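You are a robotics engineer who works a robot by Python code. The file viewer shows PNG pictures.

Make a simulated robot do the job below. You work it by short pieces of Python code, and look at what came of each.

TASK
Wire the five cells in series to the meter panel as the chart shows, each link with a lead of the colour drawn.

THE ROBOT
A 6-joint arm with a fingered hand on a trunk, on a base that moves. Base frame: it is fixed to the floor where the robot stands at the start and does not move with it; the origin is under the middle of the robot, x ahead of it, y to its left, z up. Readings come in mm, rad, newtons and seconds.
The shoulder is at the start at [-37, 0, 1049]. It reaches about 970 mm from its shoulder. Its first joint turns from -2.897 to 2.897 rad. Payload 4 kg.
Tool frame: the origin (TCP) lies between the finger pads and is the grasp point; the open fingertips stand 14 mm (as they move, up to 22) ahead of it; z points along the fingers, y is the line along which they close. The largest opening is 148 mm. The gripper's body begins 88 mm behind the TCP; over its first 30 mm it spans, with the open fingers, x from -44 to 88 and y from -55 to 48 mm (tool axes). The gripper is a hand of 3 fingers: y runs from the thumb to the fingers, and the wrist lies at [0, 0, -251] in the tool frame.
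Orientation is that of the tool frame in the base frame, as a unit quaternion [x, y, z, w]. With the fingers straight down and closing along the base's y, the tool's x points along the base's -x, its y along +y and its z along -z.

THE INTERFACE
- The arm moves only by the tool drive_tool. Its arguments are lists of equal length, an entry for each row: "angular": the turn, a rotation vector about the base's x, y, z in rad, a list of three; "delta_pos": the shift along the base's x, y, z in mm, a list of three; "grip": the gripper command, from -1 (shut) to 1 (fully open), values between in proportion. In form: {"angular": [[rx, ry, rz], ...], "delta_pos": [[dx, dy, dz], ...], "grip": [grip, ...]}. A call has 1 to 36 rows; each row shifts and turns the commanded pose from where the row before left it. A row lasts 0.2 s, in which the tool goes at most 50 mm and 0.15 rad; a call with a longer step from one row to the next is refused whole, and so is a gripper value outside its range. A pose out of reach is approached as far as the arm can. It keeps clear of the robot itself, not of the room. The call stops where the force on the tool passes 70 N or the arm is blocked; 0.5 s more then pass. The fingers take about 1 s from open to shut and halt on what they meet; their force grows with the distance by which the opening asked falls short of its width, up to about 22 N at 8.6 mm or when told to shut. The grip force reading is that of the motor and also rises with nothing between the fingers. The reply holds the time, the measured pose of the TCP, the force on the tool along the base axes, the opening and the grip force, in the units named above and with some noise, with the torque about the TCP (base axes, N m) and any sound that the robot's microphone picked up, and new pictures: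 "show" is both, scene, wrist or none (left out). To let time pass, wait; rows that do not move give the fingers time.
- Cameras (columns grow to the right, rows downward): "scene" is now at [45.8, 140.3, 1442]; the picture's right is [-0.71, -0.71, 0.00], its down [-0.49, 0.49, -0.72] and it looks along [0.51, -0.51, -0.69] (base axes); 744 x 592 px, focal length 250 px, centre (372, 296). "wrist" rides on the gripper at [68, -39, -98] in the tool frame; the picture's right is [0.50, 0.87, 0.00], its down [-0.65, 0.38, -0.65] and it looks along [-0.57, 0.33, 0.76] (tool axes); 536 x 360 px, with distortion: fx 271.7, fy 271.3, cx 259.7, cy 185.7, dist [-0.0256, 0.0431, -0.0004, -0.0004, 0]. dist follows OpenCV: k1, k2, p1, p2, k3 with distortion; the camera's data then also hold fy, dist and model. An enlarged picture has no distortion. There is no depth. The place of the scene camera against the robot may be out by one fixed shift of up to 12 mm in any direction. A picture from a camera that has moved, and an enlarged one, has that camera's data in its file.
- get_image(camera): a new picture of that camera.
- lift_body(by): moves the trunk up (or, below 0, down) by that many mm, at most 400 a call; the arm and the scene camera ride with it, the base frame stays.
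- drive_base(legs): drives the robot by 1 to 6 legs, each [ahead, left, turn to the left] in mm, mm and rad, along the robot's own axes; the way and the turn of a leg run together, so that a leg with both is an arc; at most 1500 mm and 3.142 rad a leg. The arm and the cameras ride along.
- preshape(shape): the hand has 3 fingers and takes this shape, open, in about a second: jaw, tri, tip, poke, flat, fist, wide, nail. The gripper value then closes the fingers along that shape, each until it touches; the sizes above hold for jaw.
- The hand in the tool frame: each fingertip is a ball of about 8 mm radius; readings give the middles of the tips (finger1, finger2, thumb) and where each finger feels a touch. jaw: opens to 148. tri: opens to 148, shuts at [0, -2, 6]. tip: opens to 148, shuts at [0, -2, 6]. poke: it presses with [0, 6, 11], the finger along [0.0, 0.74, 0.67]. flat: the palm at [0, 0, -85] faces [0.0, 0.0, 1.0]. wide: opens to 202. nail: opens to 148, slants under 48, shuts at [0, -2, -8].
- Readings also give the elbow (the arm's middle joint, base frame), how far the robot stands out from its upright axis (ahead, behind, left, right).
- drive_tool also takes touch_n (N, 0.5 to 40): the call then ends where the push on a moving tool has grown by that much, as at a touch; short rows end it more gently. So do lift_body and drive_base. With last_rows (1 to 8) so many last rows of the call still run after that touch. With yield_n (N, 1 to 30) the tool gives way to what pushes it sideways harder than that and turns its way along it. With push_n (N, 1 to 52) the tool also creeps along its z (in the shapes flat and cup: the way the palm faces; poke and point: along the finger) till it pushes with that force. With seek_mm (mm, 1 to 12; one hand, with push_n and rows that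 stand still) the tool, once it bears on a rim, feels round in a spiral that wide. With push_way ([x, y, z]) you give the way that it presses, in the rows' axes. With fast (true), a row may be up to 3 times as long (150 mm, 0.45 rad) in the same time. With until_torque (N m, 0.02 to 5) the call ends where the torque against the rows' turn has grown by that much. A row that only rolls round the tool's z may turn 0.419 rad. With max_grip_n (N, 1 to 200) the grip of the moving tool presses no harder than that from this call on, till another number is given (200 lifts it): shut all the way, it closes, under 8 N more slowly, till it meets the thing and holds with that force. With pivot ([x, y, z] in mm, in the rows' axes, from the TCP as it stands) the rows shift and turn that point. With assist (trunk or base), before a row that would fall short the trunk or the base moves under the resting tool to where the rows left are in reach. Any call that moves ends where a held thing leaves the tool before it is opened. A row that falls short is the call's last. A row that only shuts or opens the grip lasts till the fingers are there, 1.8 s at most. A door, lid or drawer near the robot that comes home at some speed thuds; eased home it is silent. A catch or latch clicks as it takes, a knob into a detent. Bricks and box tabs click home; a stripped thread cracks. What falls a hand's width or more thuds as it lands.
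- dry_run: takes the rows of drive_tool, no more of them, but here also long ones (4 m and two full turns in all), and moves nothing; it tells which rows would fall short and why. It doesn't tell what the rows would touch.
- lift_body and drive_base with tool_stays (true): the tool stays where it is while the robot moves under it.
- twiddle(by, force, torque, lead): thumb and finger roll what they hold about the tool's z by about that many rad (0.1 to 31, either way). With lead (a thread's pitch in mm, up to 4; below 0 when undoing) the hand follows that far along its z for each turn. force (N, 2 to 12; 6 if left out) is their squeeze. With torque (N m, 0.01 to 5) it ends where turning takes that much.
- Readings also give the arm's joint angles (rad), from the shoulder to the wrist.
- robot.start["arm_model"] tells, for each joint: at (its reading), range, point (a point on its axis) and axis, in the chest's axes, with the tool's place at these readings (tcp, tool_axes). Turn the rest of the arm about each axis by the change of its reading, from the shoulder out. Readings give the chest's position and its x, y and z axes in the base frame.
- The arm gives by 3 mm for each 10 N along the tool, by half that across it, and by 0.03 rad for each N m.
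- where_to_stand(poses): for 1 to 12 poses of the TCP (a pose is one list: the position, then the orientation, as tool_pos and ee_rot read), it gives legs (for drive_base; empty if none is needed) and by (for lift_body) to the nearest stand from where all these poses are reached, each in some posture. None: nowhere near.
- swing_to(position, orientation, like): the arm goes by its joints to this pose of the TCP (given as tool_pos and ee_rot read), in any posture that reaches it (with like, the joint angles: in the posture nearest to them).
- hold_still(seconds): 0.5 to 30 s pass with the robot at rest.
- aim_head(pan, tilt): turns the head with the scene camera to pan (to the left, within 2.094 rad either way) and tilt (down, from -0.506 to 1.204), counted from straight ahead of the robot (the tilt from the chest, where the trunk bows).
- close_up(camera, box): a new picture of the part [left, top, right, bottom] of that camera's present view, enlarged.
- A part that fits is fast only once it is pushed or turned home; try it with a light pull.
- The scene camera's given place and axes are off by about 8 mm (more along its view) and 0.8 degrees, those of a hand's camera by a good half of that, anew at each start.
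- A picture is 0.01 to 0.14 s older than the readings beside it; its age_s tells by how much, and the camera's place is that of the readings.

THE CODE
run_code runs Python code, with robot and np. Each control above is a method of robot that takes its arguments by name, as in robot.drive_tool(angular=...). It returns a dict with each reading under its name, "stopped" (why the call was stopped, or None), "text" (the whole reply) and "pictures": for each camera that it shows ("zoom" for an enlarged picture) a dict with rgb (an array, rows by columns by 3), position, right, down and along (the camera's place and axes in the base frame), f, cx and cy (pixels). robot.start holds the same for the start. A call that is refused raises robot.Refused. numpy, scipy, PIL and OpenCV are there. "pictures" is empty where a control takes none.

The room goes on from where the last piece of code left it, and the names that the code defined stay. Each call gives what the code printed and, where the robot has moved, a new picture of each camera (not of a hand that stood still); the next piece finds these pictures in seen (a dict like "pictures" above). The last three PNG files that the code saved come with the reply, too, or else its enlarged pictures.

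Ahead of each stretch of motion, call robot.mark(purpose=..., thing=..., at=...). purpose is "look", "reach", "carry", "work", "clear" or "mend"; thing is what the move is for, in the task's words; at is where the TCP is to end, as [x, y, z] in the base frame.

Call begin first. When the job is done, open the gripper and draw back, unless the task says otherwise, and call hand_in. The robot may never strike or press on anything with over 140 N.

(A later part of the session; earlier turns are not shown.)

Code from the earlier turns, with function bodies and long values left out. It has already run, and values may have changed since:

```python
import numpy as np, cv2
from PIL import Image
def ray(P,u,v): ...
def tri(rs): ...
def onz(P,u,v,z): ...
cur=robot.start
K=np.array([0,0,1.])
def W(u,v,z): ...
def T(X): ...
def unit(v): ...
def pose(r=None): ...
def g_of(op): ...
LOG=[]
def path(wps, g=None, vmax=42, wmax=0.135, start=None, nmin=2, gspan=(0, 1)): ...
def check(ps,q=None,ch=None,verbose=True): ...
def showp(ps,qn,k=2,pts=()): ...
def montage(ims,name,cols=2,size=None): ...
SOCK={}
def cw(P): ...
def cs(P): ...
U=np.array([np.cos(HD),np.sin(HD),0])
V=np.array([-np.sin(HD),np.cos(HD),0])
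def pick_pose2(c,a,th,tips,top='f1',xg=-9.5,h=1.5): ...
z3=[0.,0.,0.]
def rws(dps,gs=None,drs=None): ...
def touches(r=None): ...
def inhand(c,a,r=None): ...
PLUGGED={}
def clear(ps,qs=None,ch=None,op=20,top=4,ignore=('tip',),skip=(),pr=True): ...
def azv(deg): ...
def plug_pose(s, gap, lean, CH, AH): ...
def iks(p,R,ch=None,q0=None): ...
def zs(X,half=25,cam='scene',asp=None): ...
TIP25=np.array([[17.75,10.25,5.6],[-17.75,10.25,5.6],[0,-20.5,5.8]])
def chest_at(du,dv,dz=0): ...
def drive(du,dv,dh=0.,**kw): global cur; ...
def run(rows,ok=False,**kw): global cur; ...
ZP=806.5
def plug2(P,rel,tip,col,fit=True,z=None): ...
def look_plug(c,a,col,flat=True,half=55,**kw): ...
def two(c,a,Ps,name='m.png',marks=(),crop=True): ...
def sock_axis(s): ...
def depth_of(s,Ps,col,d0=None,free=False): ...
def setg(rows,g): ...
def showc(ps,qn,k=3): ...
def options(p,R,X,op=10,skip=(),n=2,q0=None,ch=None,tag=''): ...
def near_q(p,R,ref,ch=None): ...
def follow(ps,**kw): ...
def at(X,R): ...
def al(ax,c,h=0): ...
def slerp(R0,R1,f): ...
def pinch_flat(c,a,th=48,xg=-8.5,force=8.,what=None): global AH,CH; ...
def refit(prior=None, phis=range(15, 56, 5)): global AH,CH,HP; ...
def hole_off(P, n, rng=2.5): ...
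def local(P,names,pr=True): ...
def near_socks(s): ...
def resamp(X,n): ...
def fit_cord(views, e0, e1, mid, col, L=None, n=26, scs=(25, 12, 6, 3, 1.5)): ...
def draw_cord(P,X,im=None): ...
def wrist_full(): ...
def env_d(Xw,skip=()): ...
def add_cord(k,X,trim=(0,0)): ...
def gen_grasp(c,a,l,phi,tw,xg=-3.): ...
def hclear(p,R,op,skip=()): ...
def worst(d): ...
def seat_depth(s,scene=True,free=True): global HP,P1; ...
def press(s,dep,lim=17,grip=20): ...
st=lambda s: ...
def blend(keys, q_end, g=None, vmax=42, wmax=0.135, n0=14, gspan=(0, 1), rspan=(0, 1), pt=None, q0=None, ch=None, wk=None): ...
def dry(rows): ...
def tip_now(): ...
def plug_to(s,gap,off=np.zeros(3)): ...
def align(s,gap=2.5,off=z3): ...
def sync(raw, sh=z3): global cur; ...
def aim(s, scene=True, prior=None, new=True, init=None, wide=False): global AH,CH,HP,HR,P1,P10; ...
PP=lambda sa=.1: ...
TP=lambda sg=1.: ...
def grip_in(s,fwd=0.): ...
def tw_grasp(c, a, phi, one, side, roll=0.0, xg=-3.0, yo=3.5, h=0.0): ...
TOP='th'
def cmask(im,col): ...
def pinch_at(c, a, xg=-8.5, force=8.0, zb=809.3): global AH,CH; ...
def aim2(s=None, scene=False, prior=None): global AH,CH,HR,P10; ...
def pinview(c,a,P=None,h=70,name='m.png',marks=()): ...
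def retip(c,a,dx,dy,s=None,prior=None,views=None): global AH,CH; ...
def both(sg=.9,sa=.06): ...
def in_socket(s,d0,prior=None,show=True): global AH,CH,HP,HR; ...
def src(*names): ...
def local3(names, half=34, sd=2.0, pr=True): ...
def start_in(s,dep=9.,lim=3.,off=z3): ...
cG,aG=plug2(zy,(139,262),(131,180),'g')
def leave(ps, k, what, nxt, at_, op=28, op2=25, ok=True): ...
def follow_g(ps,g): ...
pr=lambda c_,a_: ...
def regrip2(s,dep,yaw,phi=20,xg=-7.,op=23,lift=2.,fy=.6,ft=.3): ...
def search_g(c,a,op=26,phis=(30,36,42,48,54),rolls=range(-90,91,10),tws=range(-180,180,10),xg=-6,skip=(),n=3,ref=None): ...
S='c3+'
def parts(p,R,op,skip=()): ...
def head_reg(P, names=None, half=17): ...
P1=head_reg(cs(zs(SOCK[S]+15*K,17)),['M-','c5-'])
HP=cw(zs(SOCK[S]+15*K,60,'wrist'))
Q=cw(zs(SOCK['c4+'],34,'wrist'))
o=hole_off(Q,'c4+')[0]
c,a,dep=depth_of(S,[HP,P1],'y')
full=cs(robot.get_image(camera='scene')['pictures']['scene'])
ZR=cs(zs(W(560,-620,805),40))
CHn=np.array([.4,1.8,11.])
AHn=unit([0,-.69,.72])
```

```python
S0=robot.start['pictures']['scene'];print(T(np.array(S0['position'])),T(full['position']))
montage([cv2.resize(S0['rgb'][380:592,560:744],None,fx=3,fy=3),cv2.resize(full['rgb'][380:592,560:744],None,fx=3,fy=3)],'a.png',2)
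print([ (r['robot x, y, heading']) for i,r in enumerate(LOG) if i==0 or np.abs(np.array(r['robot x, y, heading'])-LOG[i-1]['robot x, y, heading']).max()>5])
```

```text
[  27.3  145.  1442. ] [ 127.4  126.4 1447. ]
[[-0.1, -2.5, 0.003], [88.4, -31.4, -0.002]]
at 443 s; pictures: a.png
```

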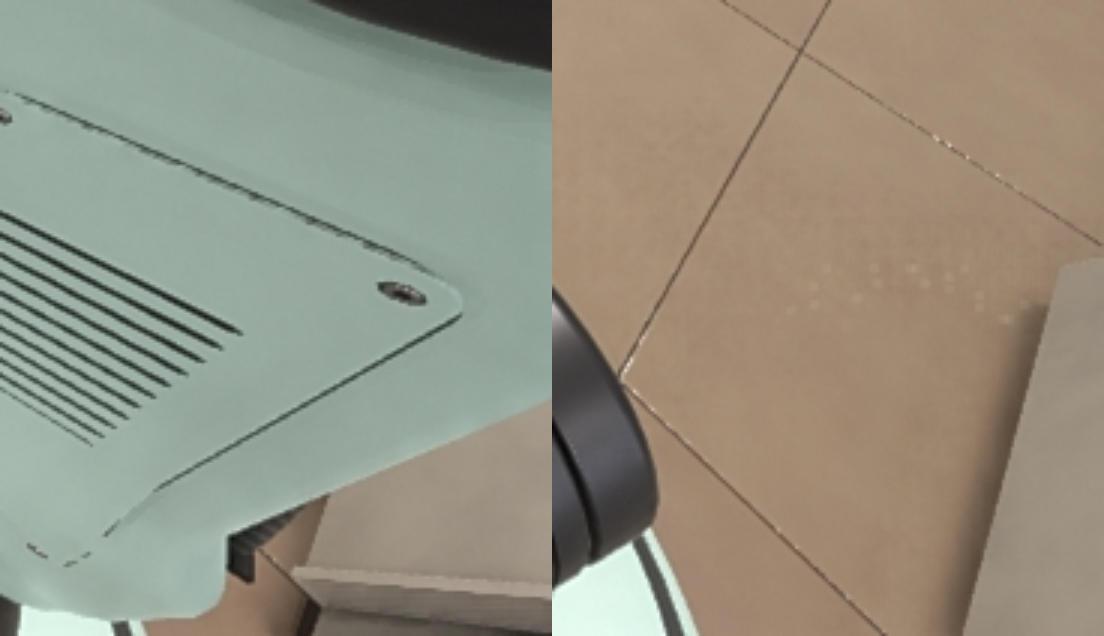

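```python
DV=-220;p0,R0=pose();cY,aY=W(547,-601,ZP),azv(17);pp,Rp=pick_pose2(cY,aY,48,TIP25,TOP)
ph=pp-DV*V+125*K-15*U;qh=near_q(ph,Rp,[1.04,0.75,0,1.78,1.53,0.91,0.69])
rows,ps,qn=blend([p0-30*R0[:,2]+2*K,p0-70*R0[:,2]+6*K,W(580,-230,965)],qh,n0=20,rspan=(.1,1))
showp(ps,qn,2);clear(ps[3:],qn[3:],op=26,skip=(S,));print(len(ps));ok=dry(rows)
print(parts(p0,R0,26,skip=(S,)))
```

```text
0 [ 731. -109.  925.] z [ 0.91  0.24 -0.34] q [ 0.44  0.58  0.    1.94  2.4   0.9  -1.38]
2 [ 697. -122.  950.] z [ 0.91  0.21 -0.35] q [ 0.48  0.47  0.    2.06  2.39  0.91 -1.36]
4 [ 660. -133.  961.] z [ 0.89  0.24 -0.38] q [ 0.56  0.4   0.    2.13  2.24  0.92 -1.04]
6 [ 628. -163.  965.] z [ 0.87  0.25 -0.42] q [ 0.66  0.36  0.    2.16  2.1   0.93 -0.73]
8 [ 599. -202.  967.] z [ 0.86  0.24 -0.46] q [ 0.77  0.34  0.    2.16  1.96  0.94 -0.41]
10 [ 576. -242.  967.] z [ 0.84  0.23 -0.5 ] q [ 0.87  0.35  0.    2.12  1.81  0.95 -0.09]
12 [ 557. -283.  964.] z [ 0.81  0.23 -0.54] q [0.97 0.38 0.   2.05 1.65 0.97 0.24]
14 [ 539. -328.  957.] z [ 0.77  0.22 -0.6 ] q [1.04 0.43 0.   1.95 1.5  0.98 0.58]
16 [ 527. -374.  947.] z [ 0.72  0.22 -0.65] q [1.1  0.5  0.   1.82 1.34 0.99 0.91]
17 [ 525. -383.  944.] z [ 0.71  0.22 -0.66] q [1.11 0.52 0.   1.78 1.31 1.   0.97]
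clear [('cell3', (43, 'tip', 0)), ('cell4', (45, 'tip', 0)), ('plug c4-', (47, 'tip', 0)), ('plug c3-', (54, 'tip', 0))]
18
dry: every row is in reach
{'tip': (-0.6, 'cell3'), 'fin': (5.7, 'cell3'), 'palm': (58.0, 'cell4'), 'cam': (99.7, 'plug c3-'), 'wrist': (73.4, 'cell4')}
at 443 s; pictures: scene, wrist
```

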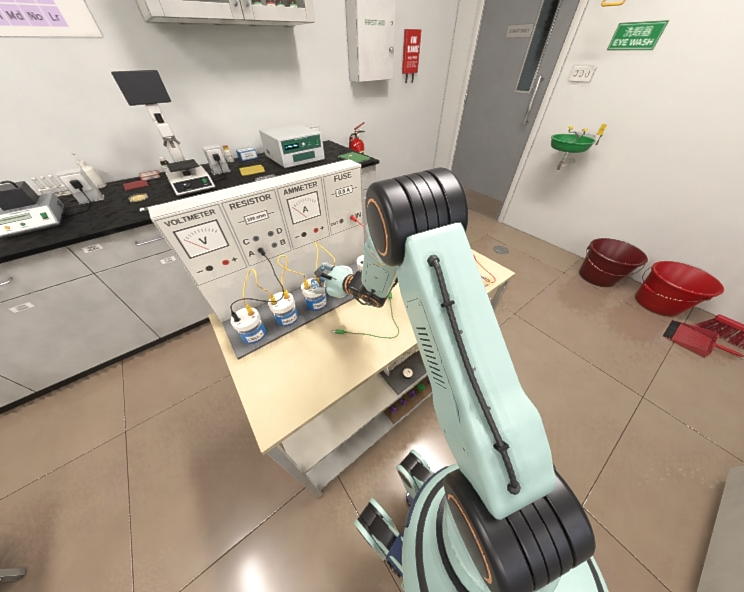

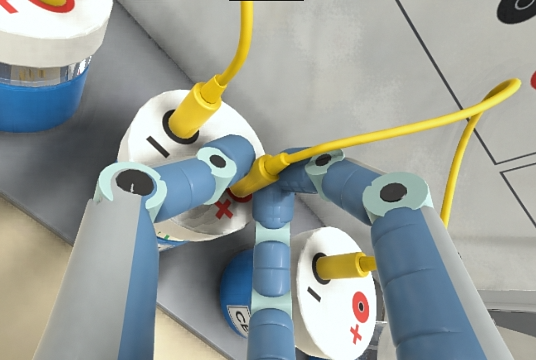

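```python
cur=LOG[-1];p0,R0=pose();zt=R0[:,2]
rows,ps,qn=blend([p0-14*zt+9*K,p0-40*zt+10*K,p0-75*zt+10*K,W(580,-230,965)],qh,n0=20,rspan=(.1,1))
robot.mark(purpose='clear',thing='third yellow lead, plugged into cell 3 plus',at=[float(x) for x in p0-75*zt+10*K])
run(rws([z3,5.5*K+1.5*V,3*K-8*zt],[g_of(9),g_of(22),g_of(26)]),ok=True);touches()
rows,ps,qn=blend([p0-40*zt+10*K,p0-75*zt+10*K,W(580,-230,965)],qh,n0=20,rspan=(.1,1))
run({k:v[:3] for k,v in rows.items()},ok=True)
robot.mark(purpose='reach',thing='fourth yellow lead, first plug',at=[float(x) for x in pp])
follow(ps[3:])
```

```text
t 443.8 | uvz [ 719.9 -106.9  930.8] F [ 0.4  0.2 -0.6] w 25.4 gf 0.2 q [0.45, 0.55, 0.0, 1.97, 2.4, 0.9, -1.38] 
    stops so far 1
   tipsW [array([ 728.5, -112.8,  941.1]), array([ 722.9, -117.8,  922.2]), array([718.3, -86.7, 925.7])] touchW []
t 445.1 | uvz [ 662.7 -123.3  952.2] F [0.2 0.6 0. ] w 25.1 gf 0.2 q [0.53, 0.41, 0.0, 2.13, 2.3, 0.91, -1.18] 
    stops so far 1
t 448.3 | uvz [ 524.2 -382.7  945.1] F [-0.2  0.4 -0.1] w 24.9 gf 0.0 q [1.11, 0.51, 0.0, 1.79, 1.31, 1.0, 0.97] 
    stops so far 1
at 448 s; pictures: scene, wrist
```

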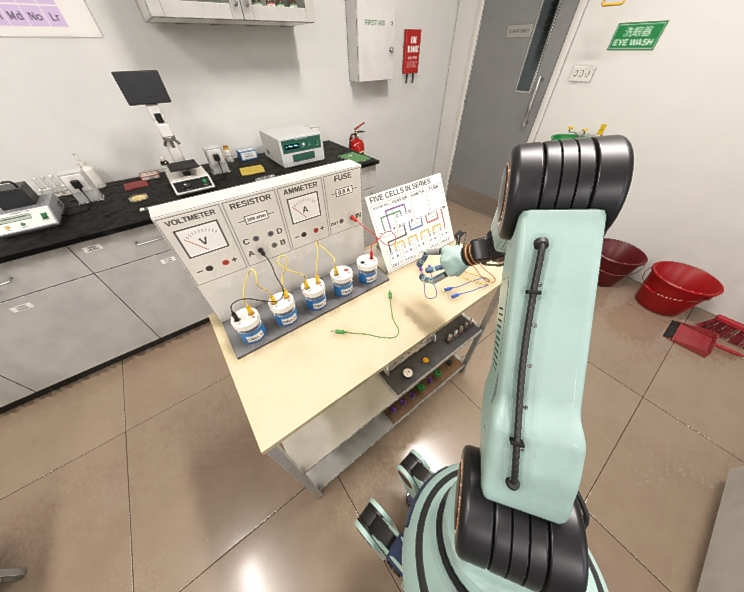

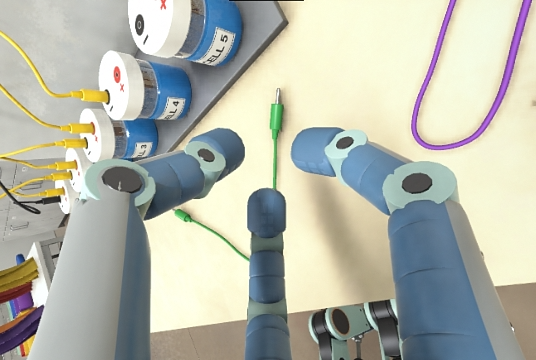

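```python
def pano():
    return [cs(zs(W(760,v_,970),42)) for v_ in(90,-90,-290)]
PA=pano()
drive(0,DV)
PB=pano();ZR=cs(zs(W(540,-620,805),48));Image.fromarray(ZR['rgb']).save('b.png')
montage([p['rgb'] for p in PA+PB],'a.png',3,size=(558,444))
for n in('c4+','c5-','M-','M+','OUT','B','V-'):
    Q=cs(zs(SOCK[n],17));print(n,hole_off(Q,n,8))
```

```text
t 450.8 | uvz [ 525.  -596.2  945.8] F [-1.   0.4  0.2] w 24.9 gf 0.0 q [1.11, 0.51, 0.0, 1.79, 1.31, 0.99, 0.97] 
    stops so far 1
[59.9, -244.1, 0.002] [414.0, 309.0, 360.0, 519.0] [-6.4, -243.2, 1053.6]
c4+ (array([-0. ,  0.4]), np.float64(1.878162414504775))
c5- (array([0. , 0.5]), np.float64(1.9348621395828336))
M- (array([0.1, 0.6]), np.float64(1.794720139954852))
M+ (array([-0.2,  0.7]), np.float64(1.7676196680877243))
OUT (array([-0.2,  0.8]), np.float64(1.4439407525632584))
B (array([0.3, 0.6]), np.float64(1.5022511161454217))
V- (array([0.6, 0.3]), np.float64(1.958347345566886))
at 451 s; pictures: scene, wrist, b.png, a.png
```

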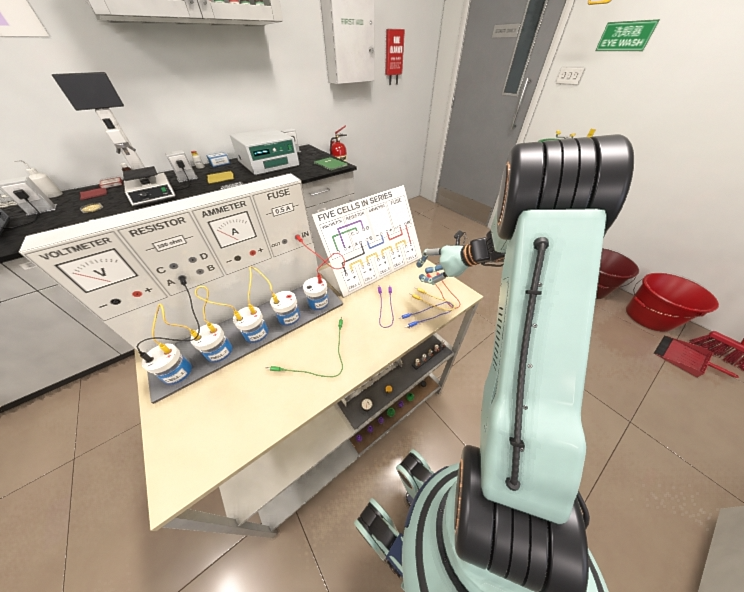

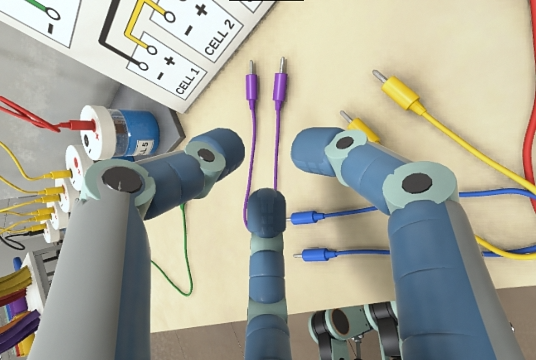

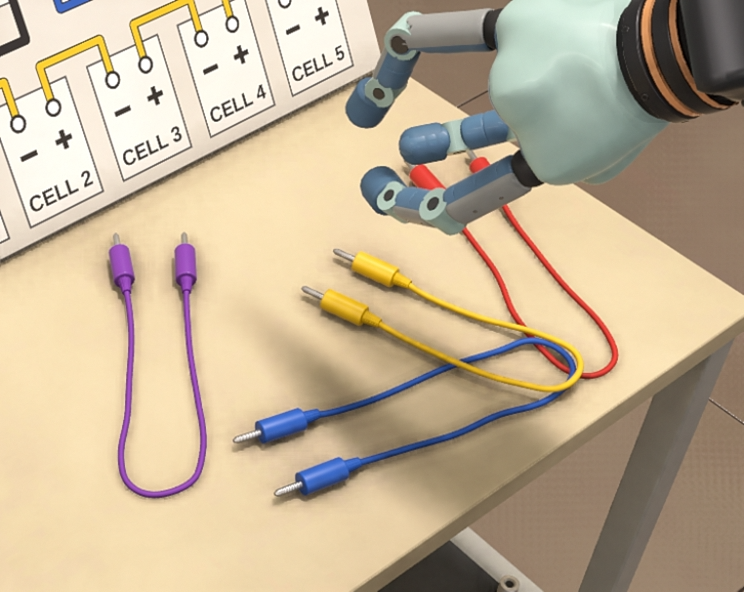

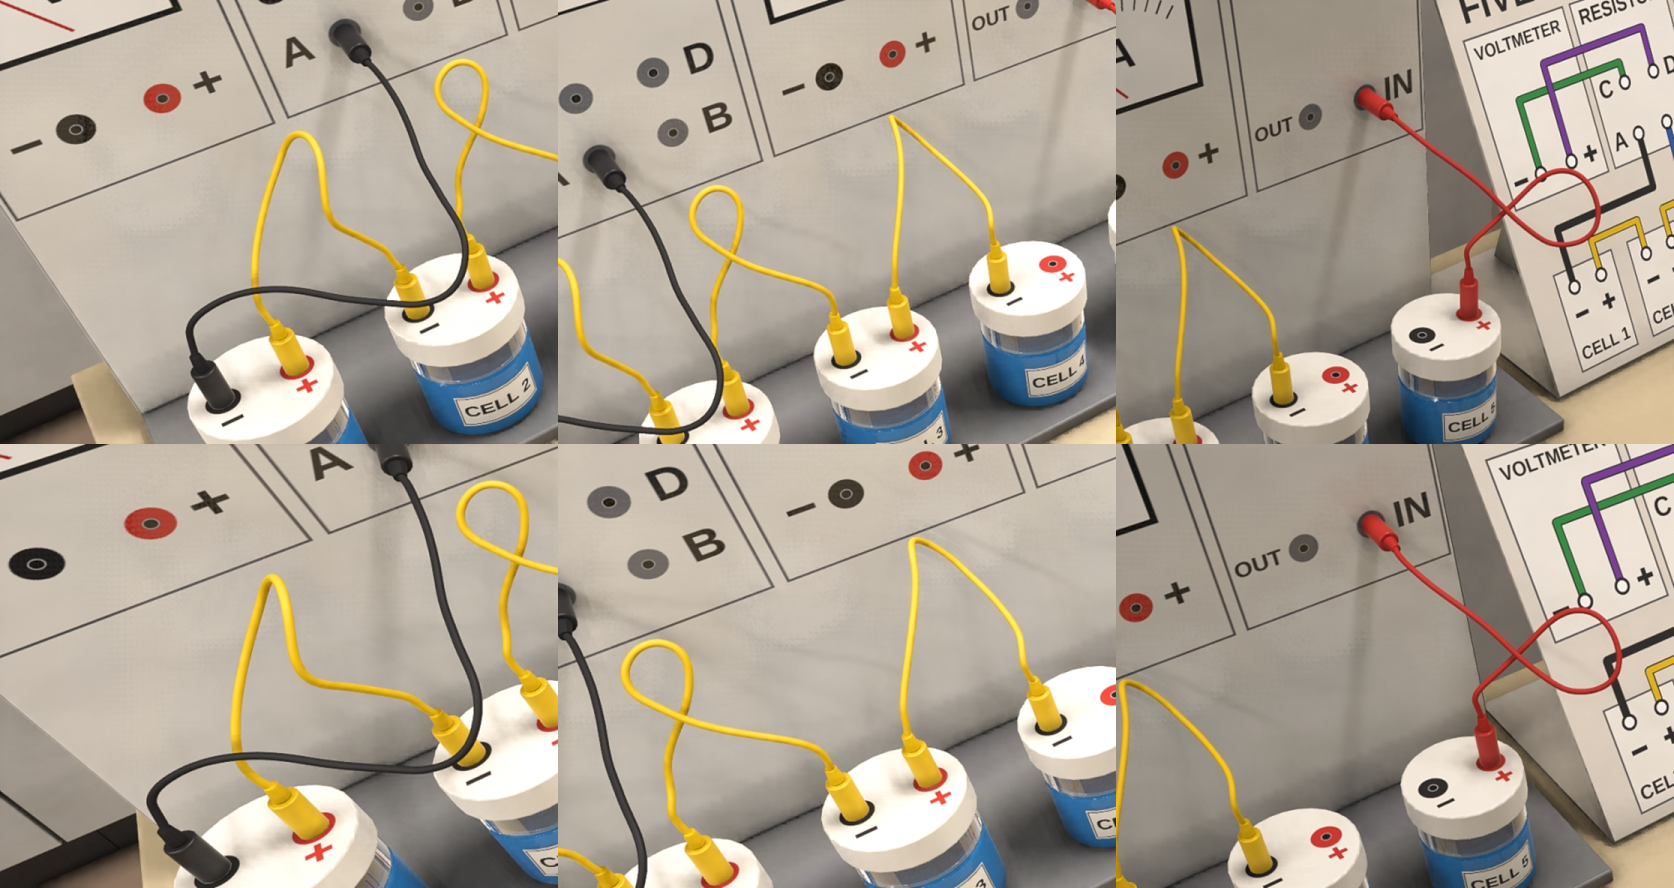

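```python
def st(i,pa,pb): return tri([ray(PA[i],(pa[0]-558*i)/.75,pa[1]/.75),ray(PB[i],(pb[0]-558*i)/.75,(pb[1]-444)/.75)])[0]
def end(s): ax=sock_axis(s);return(SOCK[s]-13*ax,ax)
mids={'y1':('c1+','c2-','y',255,[st(0,(256,260),(236,720)),st(0,(298,133),(272,577)),st(0,(335,222),(305,675))]),
 'y2':('c2+','c3-','y',255,[st(1,(716,300),(672,790)),st(1,(741,215),(690,680)),st(1,(717,186),(658,641)),st(1,(692,218),(625,675)),st(1,(790,282),(760,737))]),
 'y3':('c3+','c4-','y',255,[st(1,(897,230),(908,670)),st(1,(893,117),(918,540)),st(1,(965,175),(995,610))]),
 'k':('A','c1-','k',335,[st(0,(410,140),(437,560)),st(0,(466,250),(477,700)),st(0,(425,303),(425,770)),st(0,(280,289),(275,757)),st(0,(195,315),(158,785))]),
 'r1':('IN','c5+','r',335,[st(2,(1480,190),(1490,630)),st(2,(1565,245),(1585,692)),st(2,(1599,205),(1619,650)),st(2,(1560,171),(1575,610)),st(2,(1485,228),(1495,678))])}
CX={}
for k,(s0,s1,col,L,m) in mids.items():
    X=fit_cord(PA+PB,end(s0),end(s1),m,col,L=L,scs=(6,3,1.5));CX[k]=X;add_cord(k,X,(6,6));print(k,np.array([T(x) for x in X[2::3]]).round().tolist())
ims=[]
for P in PA+PB:
    im=P['rgb'].copy()
    for X in CX.values(): draw_cord(P,X,im)
    ims.append(im)
montage(ims,'a.png',3,size=(558,444))
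Y4L=plug2(ZR,(381,323),(302,288),'y');Y4R=plug2(ZR,(411,285),(334,252),'y');BL=plug2(ZR,(320,413),(234,440),'b');BR=plug2(ZR,(360,461),(275,493),'b');PL=plug2(ZR,(127,293),(116,234),'p');PR=plug2(ZR,(186,293),(184,233),'p')
```

```text
cord length 248
y1 [[733.0, 118.0, 955.0], [746.0, 104.0, 978.0], [758.0, 86.0, 998.0], [755.0, 69.0, 1021.0], [729.0, 62.0, 1028.0], [712.0, 70.0, 1008.0], [717.0, 64.0, 980.0], [727.0, 52.0, 955.0]]
cord length 247
y2 [[733.0, 5.0, 955.0], [741.0, -8.0, 980.0], [742.0, -27.0, 1004.0], [749.0, -29.0, 1030.0], [748.0, -7.0, 1018.0], [736.0, -19.0, 995.0], [727.0, -41.0, 977.0], [726.0, -61.0, 955.0]]
cord length 246
y3 [[732.0, -109.0, 954.0], [748.0, -124.0, 973.0], [768.0, -139.0, 989.0], [793.0, -149.0, 1001.0], [810.0, -162.0, 985.0], [788.0, -173.0, 970.0], [759.0, -176.0, 965.0], [733.0, -175.0, 955.0]]
cord length 325
k [[782.0, 9.0, 1009.0], [745.0, 13.0, 997.0], [708.0, 17.0, 987.0], [673.0, 22.0, 970.0], [670.0, 54.0, 958.0], [694.0, 84.0, 963.0], [711.0, 117.0, 975.0], [726.0, 148.0, 960.0]]
cord length 332
r1 [[782.0, -323.0, 1011.0], [747.0, -336.0, 998.0], [717.0, -350.0, 975.0], [690.0, -372.0, 956.0], [688.0, -402.0, 972.0], [706.0, -387.0, 1000.0], [711.0, -351.0, 988.0], [724.0, -325.0, 961.0]]
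plug [ 547.  -600.9  806.5] az 16 len 52
plug [ 559.1 -638.3  806.5] az 16 len 52
plug [ 503.3 -509.4  806.5] az 75 len 52
plug [ 464.4 -501.2  806.5] az 78 len 52
plug [ 655.4 -518.5  806.5] az -30 len 53
plug [ 632.3 -549.7  806.5] az -38 len 53
at 451 s; pictures: a.png
```

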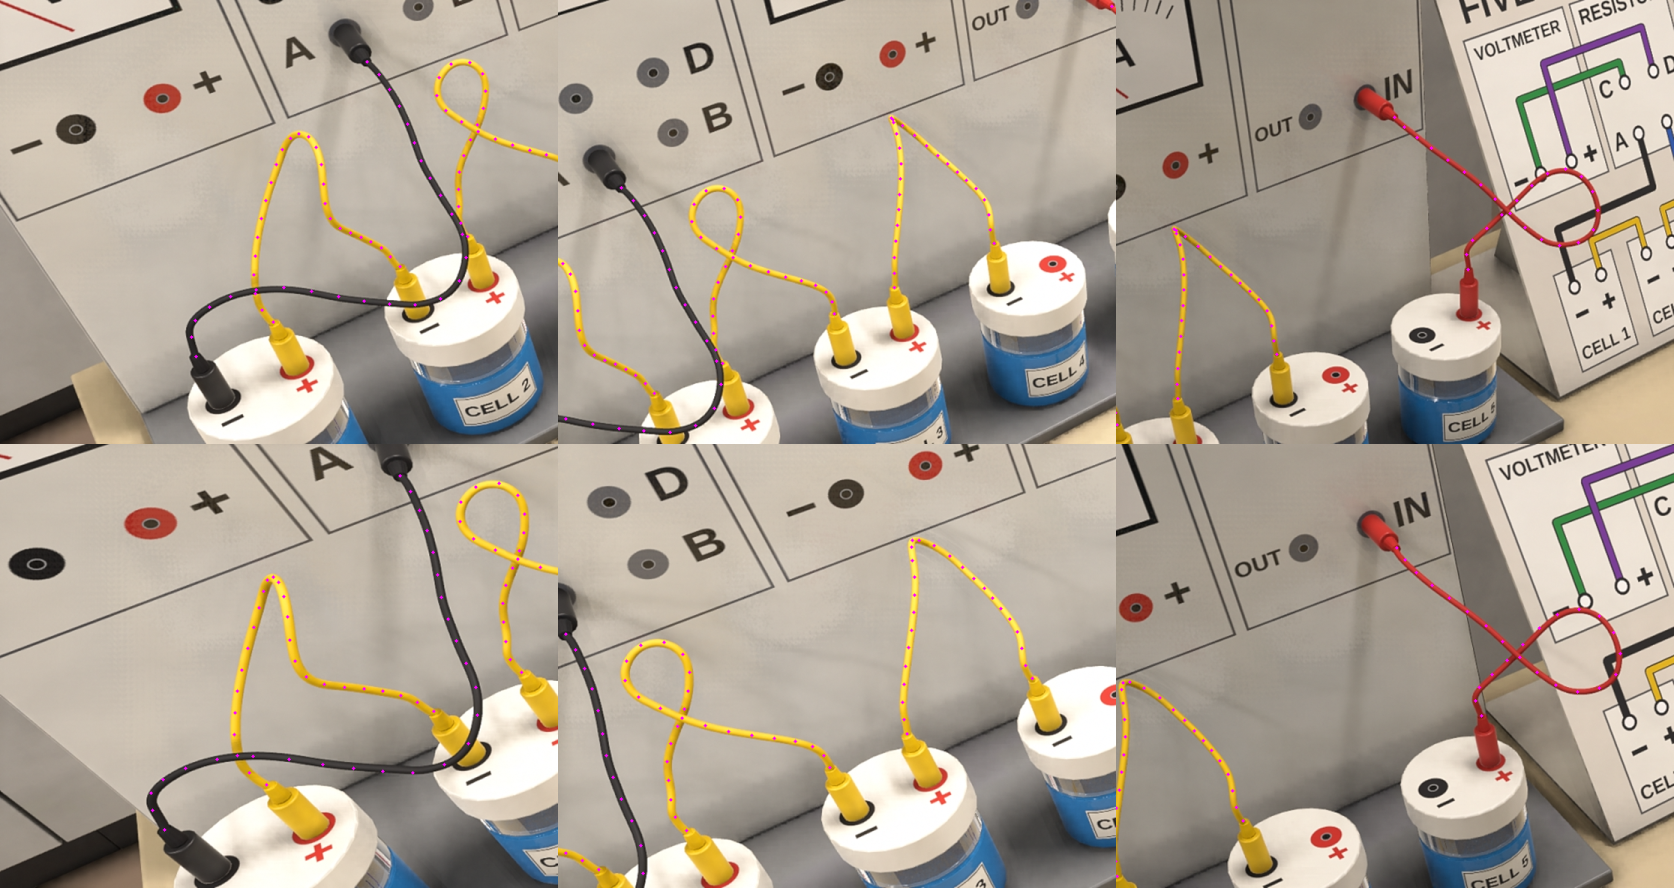

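```python
LYING={'GR':(cG,aG),'Y4R':Y4R,'BL':BL,'BR':BR,'PL':PL,'PR':PR};cY,aY=Y4L;S='c4+'
pp,Rp=pick_pose2(cY,aY,48,TIP25,TOP,xg=-8.5);print(parts(pp,Rp,24),sorted([(round(v,1),k) for k,v in hclear(pp,Rp,24).items()])[:3])
for az in(-150,-135,-125):
    p1,R1=plug_pose(S,-9,azv(az),CHn,AHn);print(az,parts(p1,R1,12,skip=(S,)));options(p1,R1,SOCK[S],n=1,q0=[.5,.7,0,1.3,1.2,.9,-1.7])
rows,ps=path([(pp+26*K,Rp)]);check(ps)
robot.mark(purpose='reach',thing='fourth yellow lead, first plug',at=[float(x) for x in pp])
run(setg(rows,g_of(25)));c,a,Pw=look_plug(cY,aY,'y');print(cur['fingertips'])
```

```text
{'tip': (-0.4, 'table'), 'fin': (1.4, 'lying Y4R'), 'palm': (48.5, 'table'), 'cam': (101.2, 'table'), 'wrist': (64.4, 'table')} [(-0.4, 'table'), (1.4, 'lying Y4R'), (36.7, 'lying BL')]
-150 {'tip': (3.8, 'cell4'), 'fin': (10.3, 'cell4'), 'palm': (51.2, 'cord r1'), 'cam': (102.5, 'cell4'), 'wrist': (66.3, 'cord r1')}
 [ 0.27  0.46  0.    1.73  1.36  0.49 -1.81] sight (8, 'tip') [('cell4', (4, 'tip', 0)), ('plug c4-', (16, 'tip', 0))]
-135 {'tip': (3.8, 'cell4'), 'fin': (12.2, 'cell4'), 'palm': (30.4, 'cord r1'), 'cam': (106.6, 'cell4'), 'wrist': (42.1, 'cord r1')}
 [ 0.33  0.54  0.    1.59  1.17  0.73 -1.85] sight (7, 'tip') [('cell4', (4, 'tip', 0)), ('plug c4-', (18, 'tip', 0))]
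-125 {'tip': (3.8, 'cell4'), 'fin': (13.3, 'cell4'), 'palm': (15.8, 'cord r1'), 'cam': (99.2, 'cell5'), 'wrist': (26.6, 'cord r1')}
 [ 0.36  0.6   0.    1.46  1.07  0.9  -1.88] sight (5, 'tip') [('cell4', (4, 'tip', 0)), ('cell5', (15, 'fin', 0))]
rows 5 err 0.0000 step 0.06 qend [1.06 0.72 0.   1.75 1.47 0.93 0.78] min [1.06 0.51 0.   1.75 1.31 0.93 0.78] max [1.11 0.72 0.   1.79 1.47 0.99 0.97] min|q6| 0.93
t 452.3 | uvz [ 540.9 -603.3  844.2] F [ 0.6 -0.1  0. ] w 23.9 gf 0.2 q [1.06, 0.72, 0.0, 1.75, 1.47, 0.92, 0.78] 
    stops so far 1
fit c [ 547.6 -600.8  806.5] a [ 0.959  0.284 -0.001] n [44] cost 1.3 tipsd 0.67 pins 
[[17.9, 11.4, 6.8], [-18.5, 10.3, 6.0], [0.3, -19.9, 5.4]]
at 452 s; pictures: scene, wrist, m.png
```

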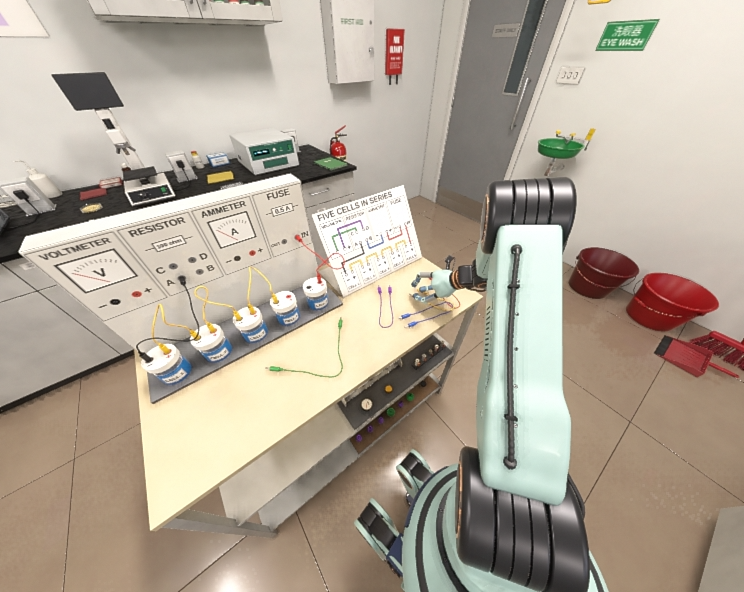

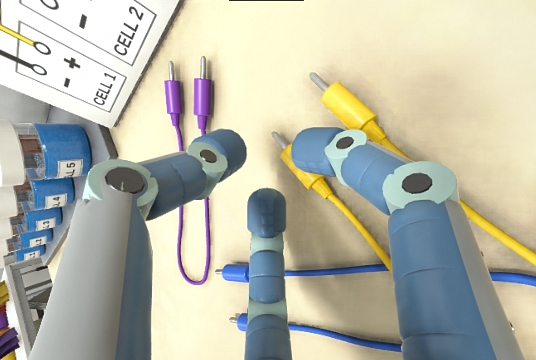

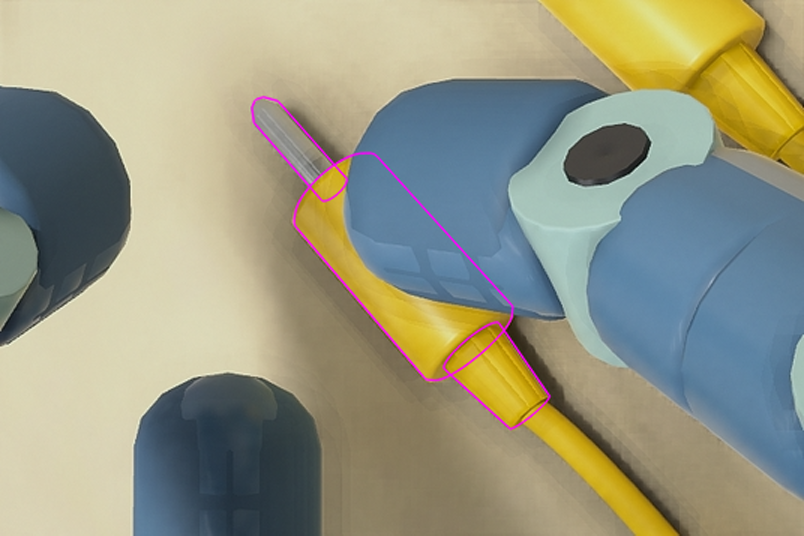

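```python
cY,aY=c,unit([a[0],a[1],0])
pinch_flat(cY+.7*np.cross(K,aY),aY,th=47);print(cur['fingertips'],cur['touch'])
```

```text
t 454.3 | uvz [ 542.1 -601.9  818.2] F [-0.9 -0.4  6.6] w 24.1 gf 0.1 q [1.04, 0.77, 0.0, 1.74, 1.5, 0.9, 0.74] 
    stops so far 1
   tipsW [array([ 545. , -618.9,  808.3]), array([ 536.4, -585.7,  809.1]), array([ 558.9, -597.4,  829.2])] touchW [array([ 545.6, -621.6,  799.3]), array([ 534.5, -583.7,  799.6]), None]
t 455.6 | uvz [ 542.7 -601.8  814.5] F [-1.2 -1.3  1.2] w 18.5 gf 8.3 q [1.04, 0.78, 0.0, 1.74, 1.51, 0.9, 0.73] 
    stops so far 1
   tipsW [array([ 545.7, -612.7,  809.7]), array([ 538.8, -591.1,  809.1]), array([ 552. , -598.5,  820.8])] touchW [array([ 544. , -607.8,  808.2]), array([ 541.2, -595.1,  807. ]), array([ 551.7, -598.7,  813. ])]
[[11.4, 3.6, 3.1], [-11.3, 4.5, 3.1], [-0.6, -11.3, 3.0]] [[6.2, 4.9, 3.9], [-6.8, 5.3, 5.4], [-0.4, -5.3, 8.0]]
at 456 s; pictures: scene, wrist
```

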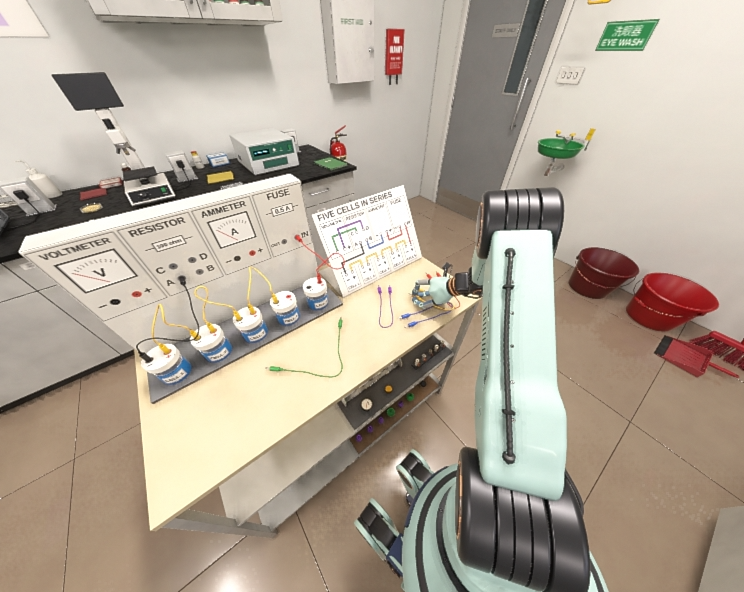

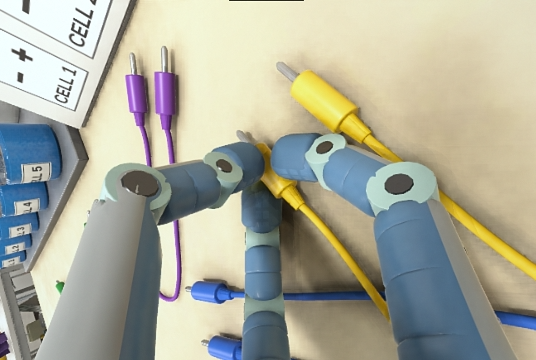

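```python
run(rws([-1.*K,-.8*K,z3]),ok=True);touches();print(cur['fingertips'],cur['touch'])
```

```text
t 456.7 | uvz [ 543.8 -603.1  812.6] F [1.3 0.5 5.6] w 19.7 gf 7.9 q [1.04, 0.78, 0.0, 1.74, 1.51, 0.9, 0.73] 
    stops so far 1
   tipsW [array([ 547.9, -614.1,  808.3]), array([ 540. , -591.7,  808.3]), array([ 553.1, -599.8,  818.9])] touchW [array([ 546.2, -610.9,  805. ]), array([ 541.9, -596. ,  806.6]), array([ 553.1, -600.4,  812.9])]
[[11.7, 2.6, 3.5], [-12.0, 3.5, 2.6], [-0.6, -11.3, 3.0]] [[8.1, 5.5, 5.2], [-7.4, 4.3, 4.2], [0.0, -6.8, 7.0]]
at 457 s; pictures: scene, wrist
```

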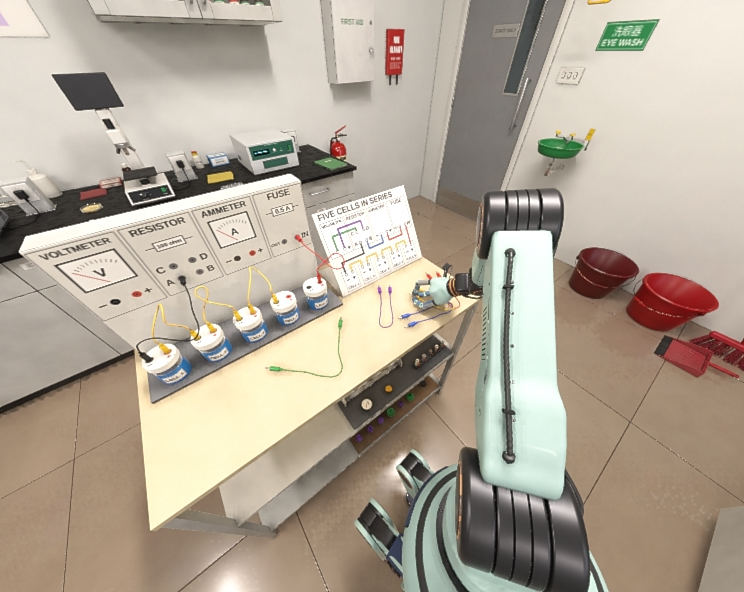

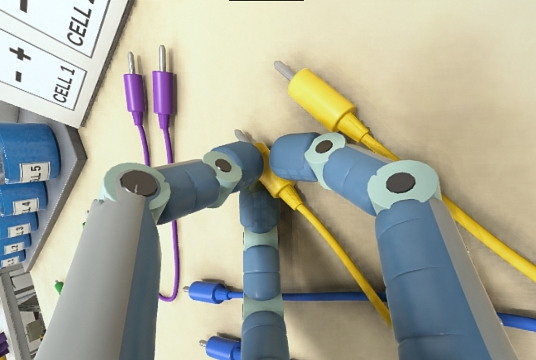

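```python
CH,AH=inhand(cY+.3*K,aY);p1,R1=plug_pose(S,10,azv(-137),CH,AH)
robot.mark(purpose='carry',thing='fourth yellow lead, first plug to cell 4 plus',at=[float(x) for x in p1])
run(rws([3*K,6*K,8*K+V,9*K+2*V]),ok=True);touches();print(cur['fingertips'],cur['touch'])
c,a=aim(None,scene=False,prior=both());LYING.pop('Y4R')
p1,R1=plug_pose(S,10,azv(-137),CH,AH);q1=near_q(p1,R1,[0.33,0.54,0,1.59,1.17,0.73,-1.85])
rows,ps,qn=blend([W(552,-580,890),W(565,-480,950),W(595,-330,968),W(670,-240,964),W(712,-219,956)],q1,pt=CH,wmax=.11,vmax=30,rspan=(0.05,.92),n0=20)
showc(ps,qn,3);clear(ps[2:],qn[2:],op=12);print(len(ps));ok=dry(rows)
```

```text
t 457.9 | uvz [ 541.5 -597.2  839.7] F [0.7 0.4 0.1] w 19.2 gf 7.9 q [1.05, 0.72, 0.0, 1.77, 1.48, 0.9, 0.77] 
    stops so far 1
   tipsW [array([ 544.5, -610.2,  835. ]), array([ 536.9, -586.2,  833.5]), array([ 549.7, -594.1,  846.1])] touchW [array([ 542.1, -603.4,  832.5]), array([ 538.5, -591.3,  833.2]), None]
[[13.3, 4.0, 2.6], [-11.8, 5.5, 3.2], [-0.7, -10.6, 2.1]] [[6.2, 6.1, 4.0], [-6.5, 5.6, 3.5], None]
fit c [ 547.7 -597.   830.5] a [ 0.949  0.316 -0.02 ] n [40] cost 2.4 tipsd 1.02 pins [(-0.0, 4.1)]
in hand c [0.2  2.83 9.12] a [-0.04 -0.66  0.75] phi 41.3 az -93
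    touch x -6.2 r 5.8 ang -83
    touch x -5.8 r 7.1 ang 74
0 [ 548. -597.  830.] [ 0.95  0.32 -0.02] [1.05 0.72 0.   1.77 1.48 0.9  0.77]
3 [ 551. -587.  877.] [ 0.92  0.39 -0.02] [1.04 0.61 0.   1.82 1.46 0.9  0.69]
6 [ 555. -566.  907.] [ 0.82  0.57 -0.09] [1.02 0.51 0.   1.86 1.42 0.88 0.45]
9 [ 560. -527.  933.] [ 0.67  0.71 -0.2 ] [0.96 0.42 0.   1.92 1.38 0.86 0.21]
12 [ 565. -484.  949.] [ 0.5   0.81 -0.32] [ 0.9   0.34  0.    1.97  1.34  0.84 -0.02]
15 [ 571. -443.  957.] [ 0.3   0.84 -0.45] [ 0.83  0.29  0.    2.    1.3   0.82 -0.25]
18 [ 578. -400.  963.] [ 0.12  0.81 -0.58] [ 0.75  0.25  0.    2.01  1.27  0.8  -0.47]
21 [ 587. -359.  967.] [-0.03  0.71 -0.7 ] [ 0.66  0.22  0.    2.01  1.23  0.78 -0.69]
24 [ 599. -321.  968.] [-0.14  0.57 -0.81] [ 0.58  0.22  0.    1.99  1.19  0.77 -0.91]
27 [ 621. -287.  967.] [-0.18  0.4  -0.9 ] [ 0.5   0.25  0.    1.93  1.15  0.75 -1.13]
30 [ 650. -256.  965.] [-0.15  0.22 -0.96] [ 0.42  0.3   0.    1.84  1.12  0.73 -1.34]
33 [ 683. -232.  962.] [-0.06  0.05 -1.  ] [ 0.36  0.36  0.    1.74  1.08  0.71 -1.56]
36 [ 729. -214.  939.] [ 0.  0. -1.] [ 0.31  0.5   0.    1.58  1.07  0.71 -1.64]
pin clearance [(40, 'table'), (41, 'cell4'), (60, 'cell5')]
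clear [('plug c4-', (19, 'tip', 34)), ('cell4', (21, 'tip', 34)), ('cord y3', (22, 'tip', 34)), ('cell5', (39, 'fin', 34))]
37
dry: every row is in reach
at 458 s; pictures: scene, wrist, m.png
```

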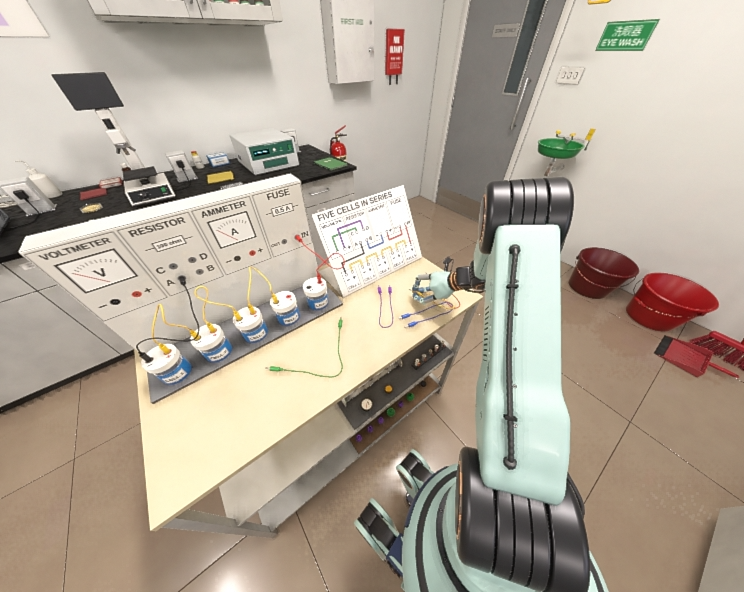

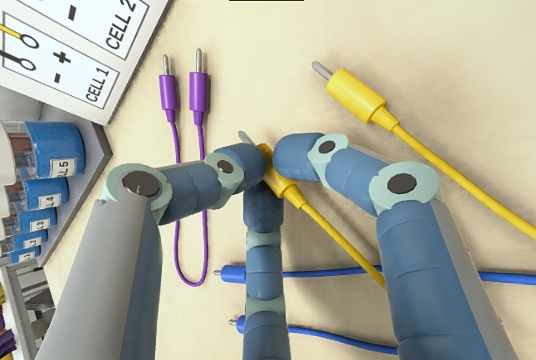

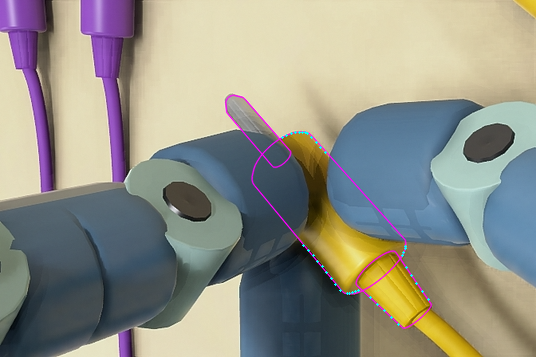

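```python
follow(ps[:20]);touches();print(cur['fingertips'],cur['touch'])
Image.fromarray(cs(zs(W(560,-500,860),48))['rgb']).save('a.png')
```

```text
t 462.2 | uvz [ 574.2 -387.9  971.1] F [ 0.3  0.  -0.2] w 19.2 gf 8.0 q [0.72, 0.24, 0.0, 2.01, 1.24, 0.8, -0.54] 
    stops so far 1
   tipsW [array([ 585.4, -385. ,  977.3]), array([ 572.1, -396.7,  961.2]), array([ 569.2, -378.7,  968.4])] touchW [array([ 584.5, -387.7,  971.4]), array([ 575.8, -394.6,  964.6]), None]
[[12.1, 4.1, 3.0], [-11.8, 5.5, 3.2], [-0.7, -10.6, 2.1]] [[6.4, 5.5, 5.9], [-6.4, 6.1, 3.6], None]
at 462 s; pictures: scene, wrist, a.png
```

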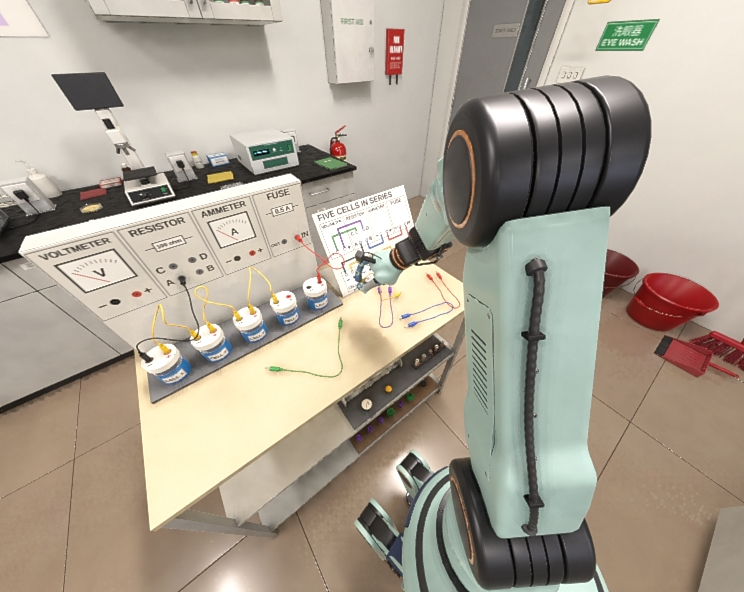

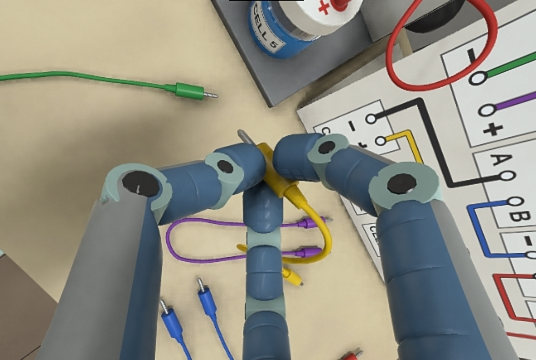

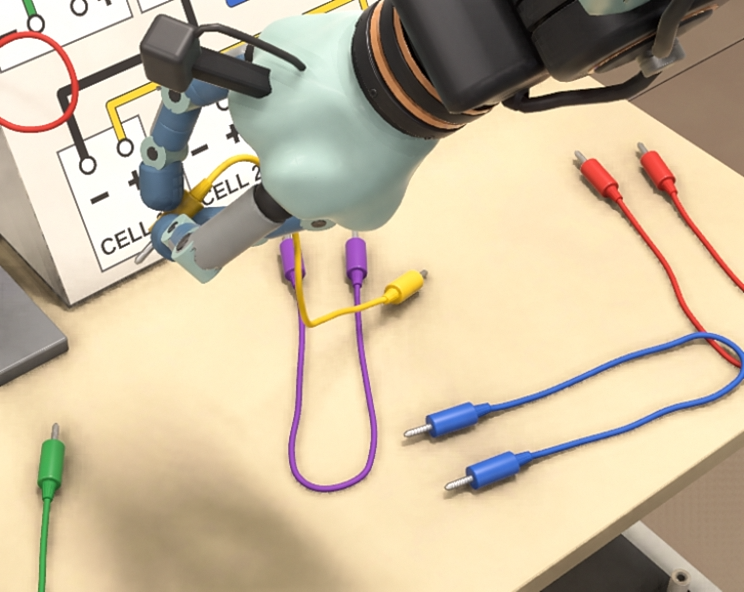

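```python
follow(ps[19:]);touches();print(cur['fingertips'],cur['touch'])
c,a=aim(S,scene=True,prior=both())
```

```text
t 467.4 | uvz [ 722.7 -218.4  943.4] F [ 0.2 -0.1  0.4] w 16.1 gf 7.5 q [0.31, 0.5, 0.0, 1.58, 1.07, 0.7, -1.64] 
    stops so far 1
   tipsW [array([ 719.5, -205.5,  943.2]), array([ 734. , -224.5,  941.9]), array([ 718.9, -220.8,  936.4])] touchW [array([ 723.3, -209.3,  943.1]), array([ 731.6, -218.1,  942.6]), array([ 724.4, -216.7,  935.3])]
[[11.8, 4.0, 4.4], [-12.0, 2.8, 3.8], [0.3, -8.0, 2.3]] [[6.5, 4.3, 4.6], [-5.6, 4.8, 5.0], [-0.2, -3.6, 7.6]]
   holes [('c4+', [0.98, -1.78], np.float64(1.74))]
   holes [('c4+', [-0.06, 0.42], np.float64(1.58))]
fit c [ 729.6 -212.6  937.8] a [-0.053  0.046 -0.998] n [36, 11] cost 4.5 tipsd 0.41 pins [(-0.0, 3.9), (-0.0, 2.8)]
in hand c [-0.18  3.04 10.42] a [ 0.03 -0.67  0.74] phi 41.9 az -87
    touch x -5.0 r 7.4 ang -65
    touch x -5.4 r 5.8 ang 68
    touch x 2.3 r 6.8 ang 3
tip - socket [-0.7  2.6  9. ] tilt 4.0 hand vs reading [-0.  -0.2  0.2]
crop at 170 100
at 467 s; pictures: scene, wrist, m.png
```

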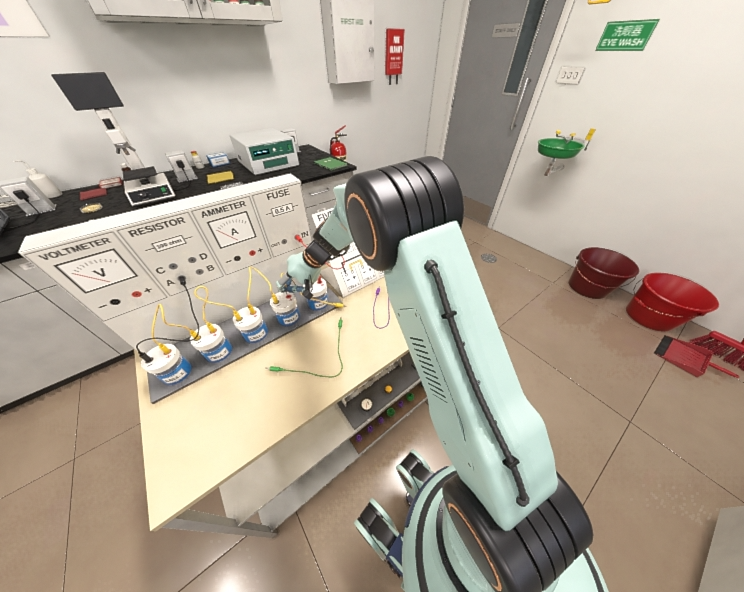

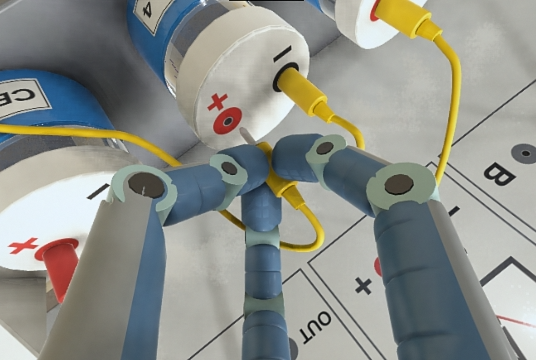

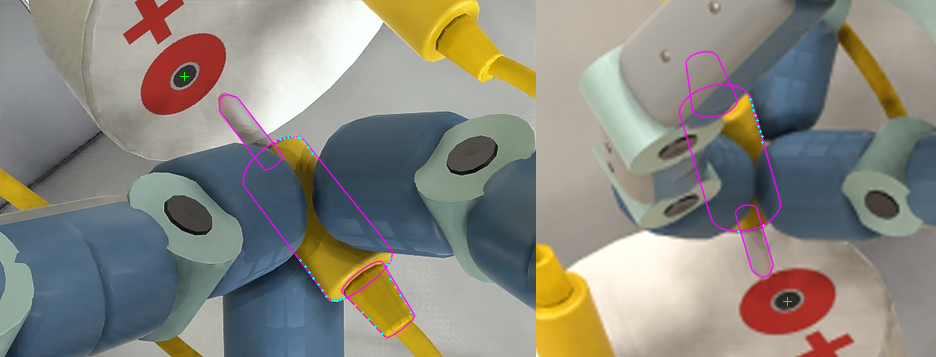

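```python
align(S,3);touches()
c,a=aim(S,scene=True,prior=both())
```

```text
t 468.4 | uvz [ 721.4 -219.7  937.6] F [0.1 0.4 0. ] w 12.8 gf 7.7 q [0.3, 0.48, 0.0, 1.64, 1.15, 0.62, -1.76] 
    stops so far 1
   tipsW [array([ 718.5, -207.6,  936.9]), array([ 732.7, -225.9,  937.1]), array([ 718.8, -222.1,  930.6])] touchW [array([ 723.1, -210. ,  936.5]), array([ 730.9, -219.3,  937.6]), array([ 723.9, -218.7,  931.2])]
   holes [('c4+', [-0.82, -0.18], np.float64(1.43))]
   holes [('c4+', [-0.02, 0.42], np.float64(1.34))]
fit c [ 728.5 -214.1  930.7] a [ 0.031  0.01  -0.999] n [35, 5] cost 4.5 tipsd 0.44 pins [(-0.0, 3.3), (-0.0, 2.1)]
in hand c [-0.24  2.98 11.34] a [ 0.02 -0.65  0.76] phi 40.2 az -88
    touch x -5.5 r 7.1 ang -72
    touch x -6.4 r 5.8 ang 71
    touch x -0.2 r 7.2 ang 4
tip - socket [0.6 0.1 1.9] tilt 1.9 hand vs reading [-0.7 -0.3 -0.4]
crop at 173 94
at 468 s; pictures: scene, wrist, m.png
```

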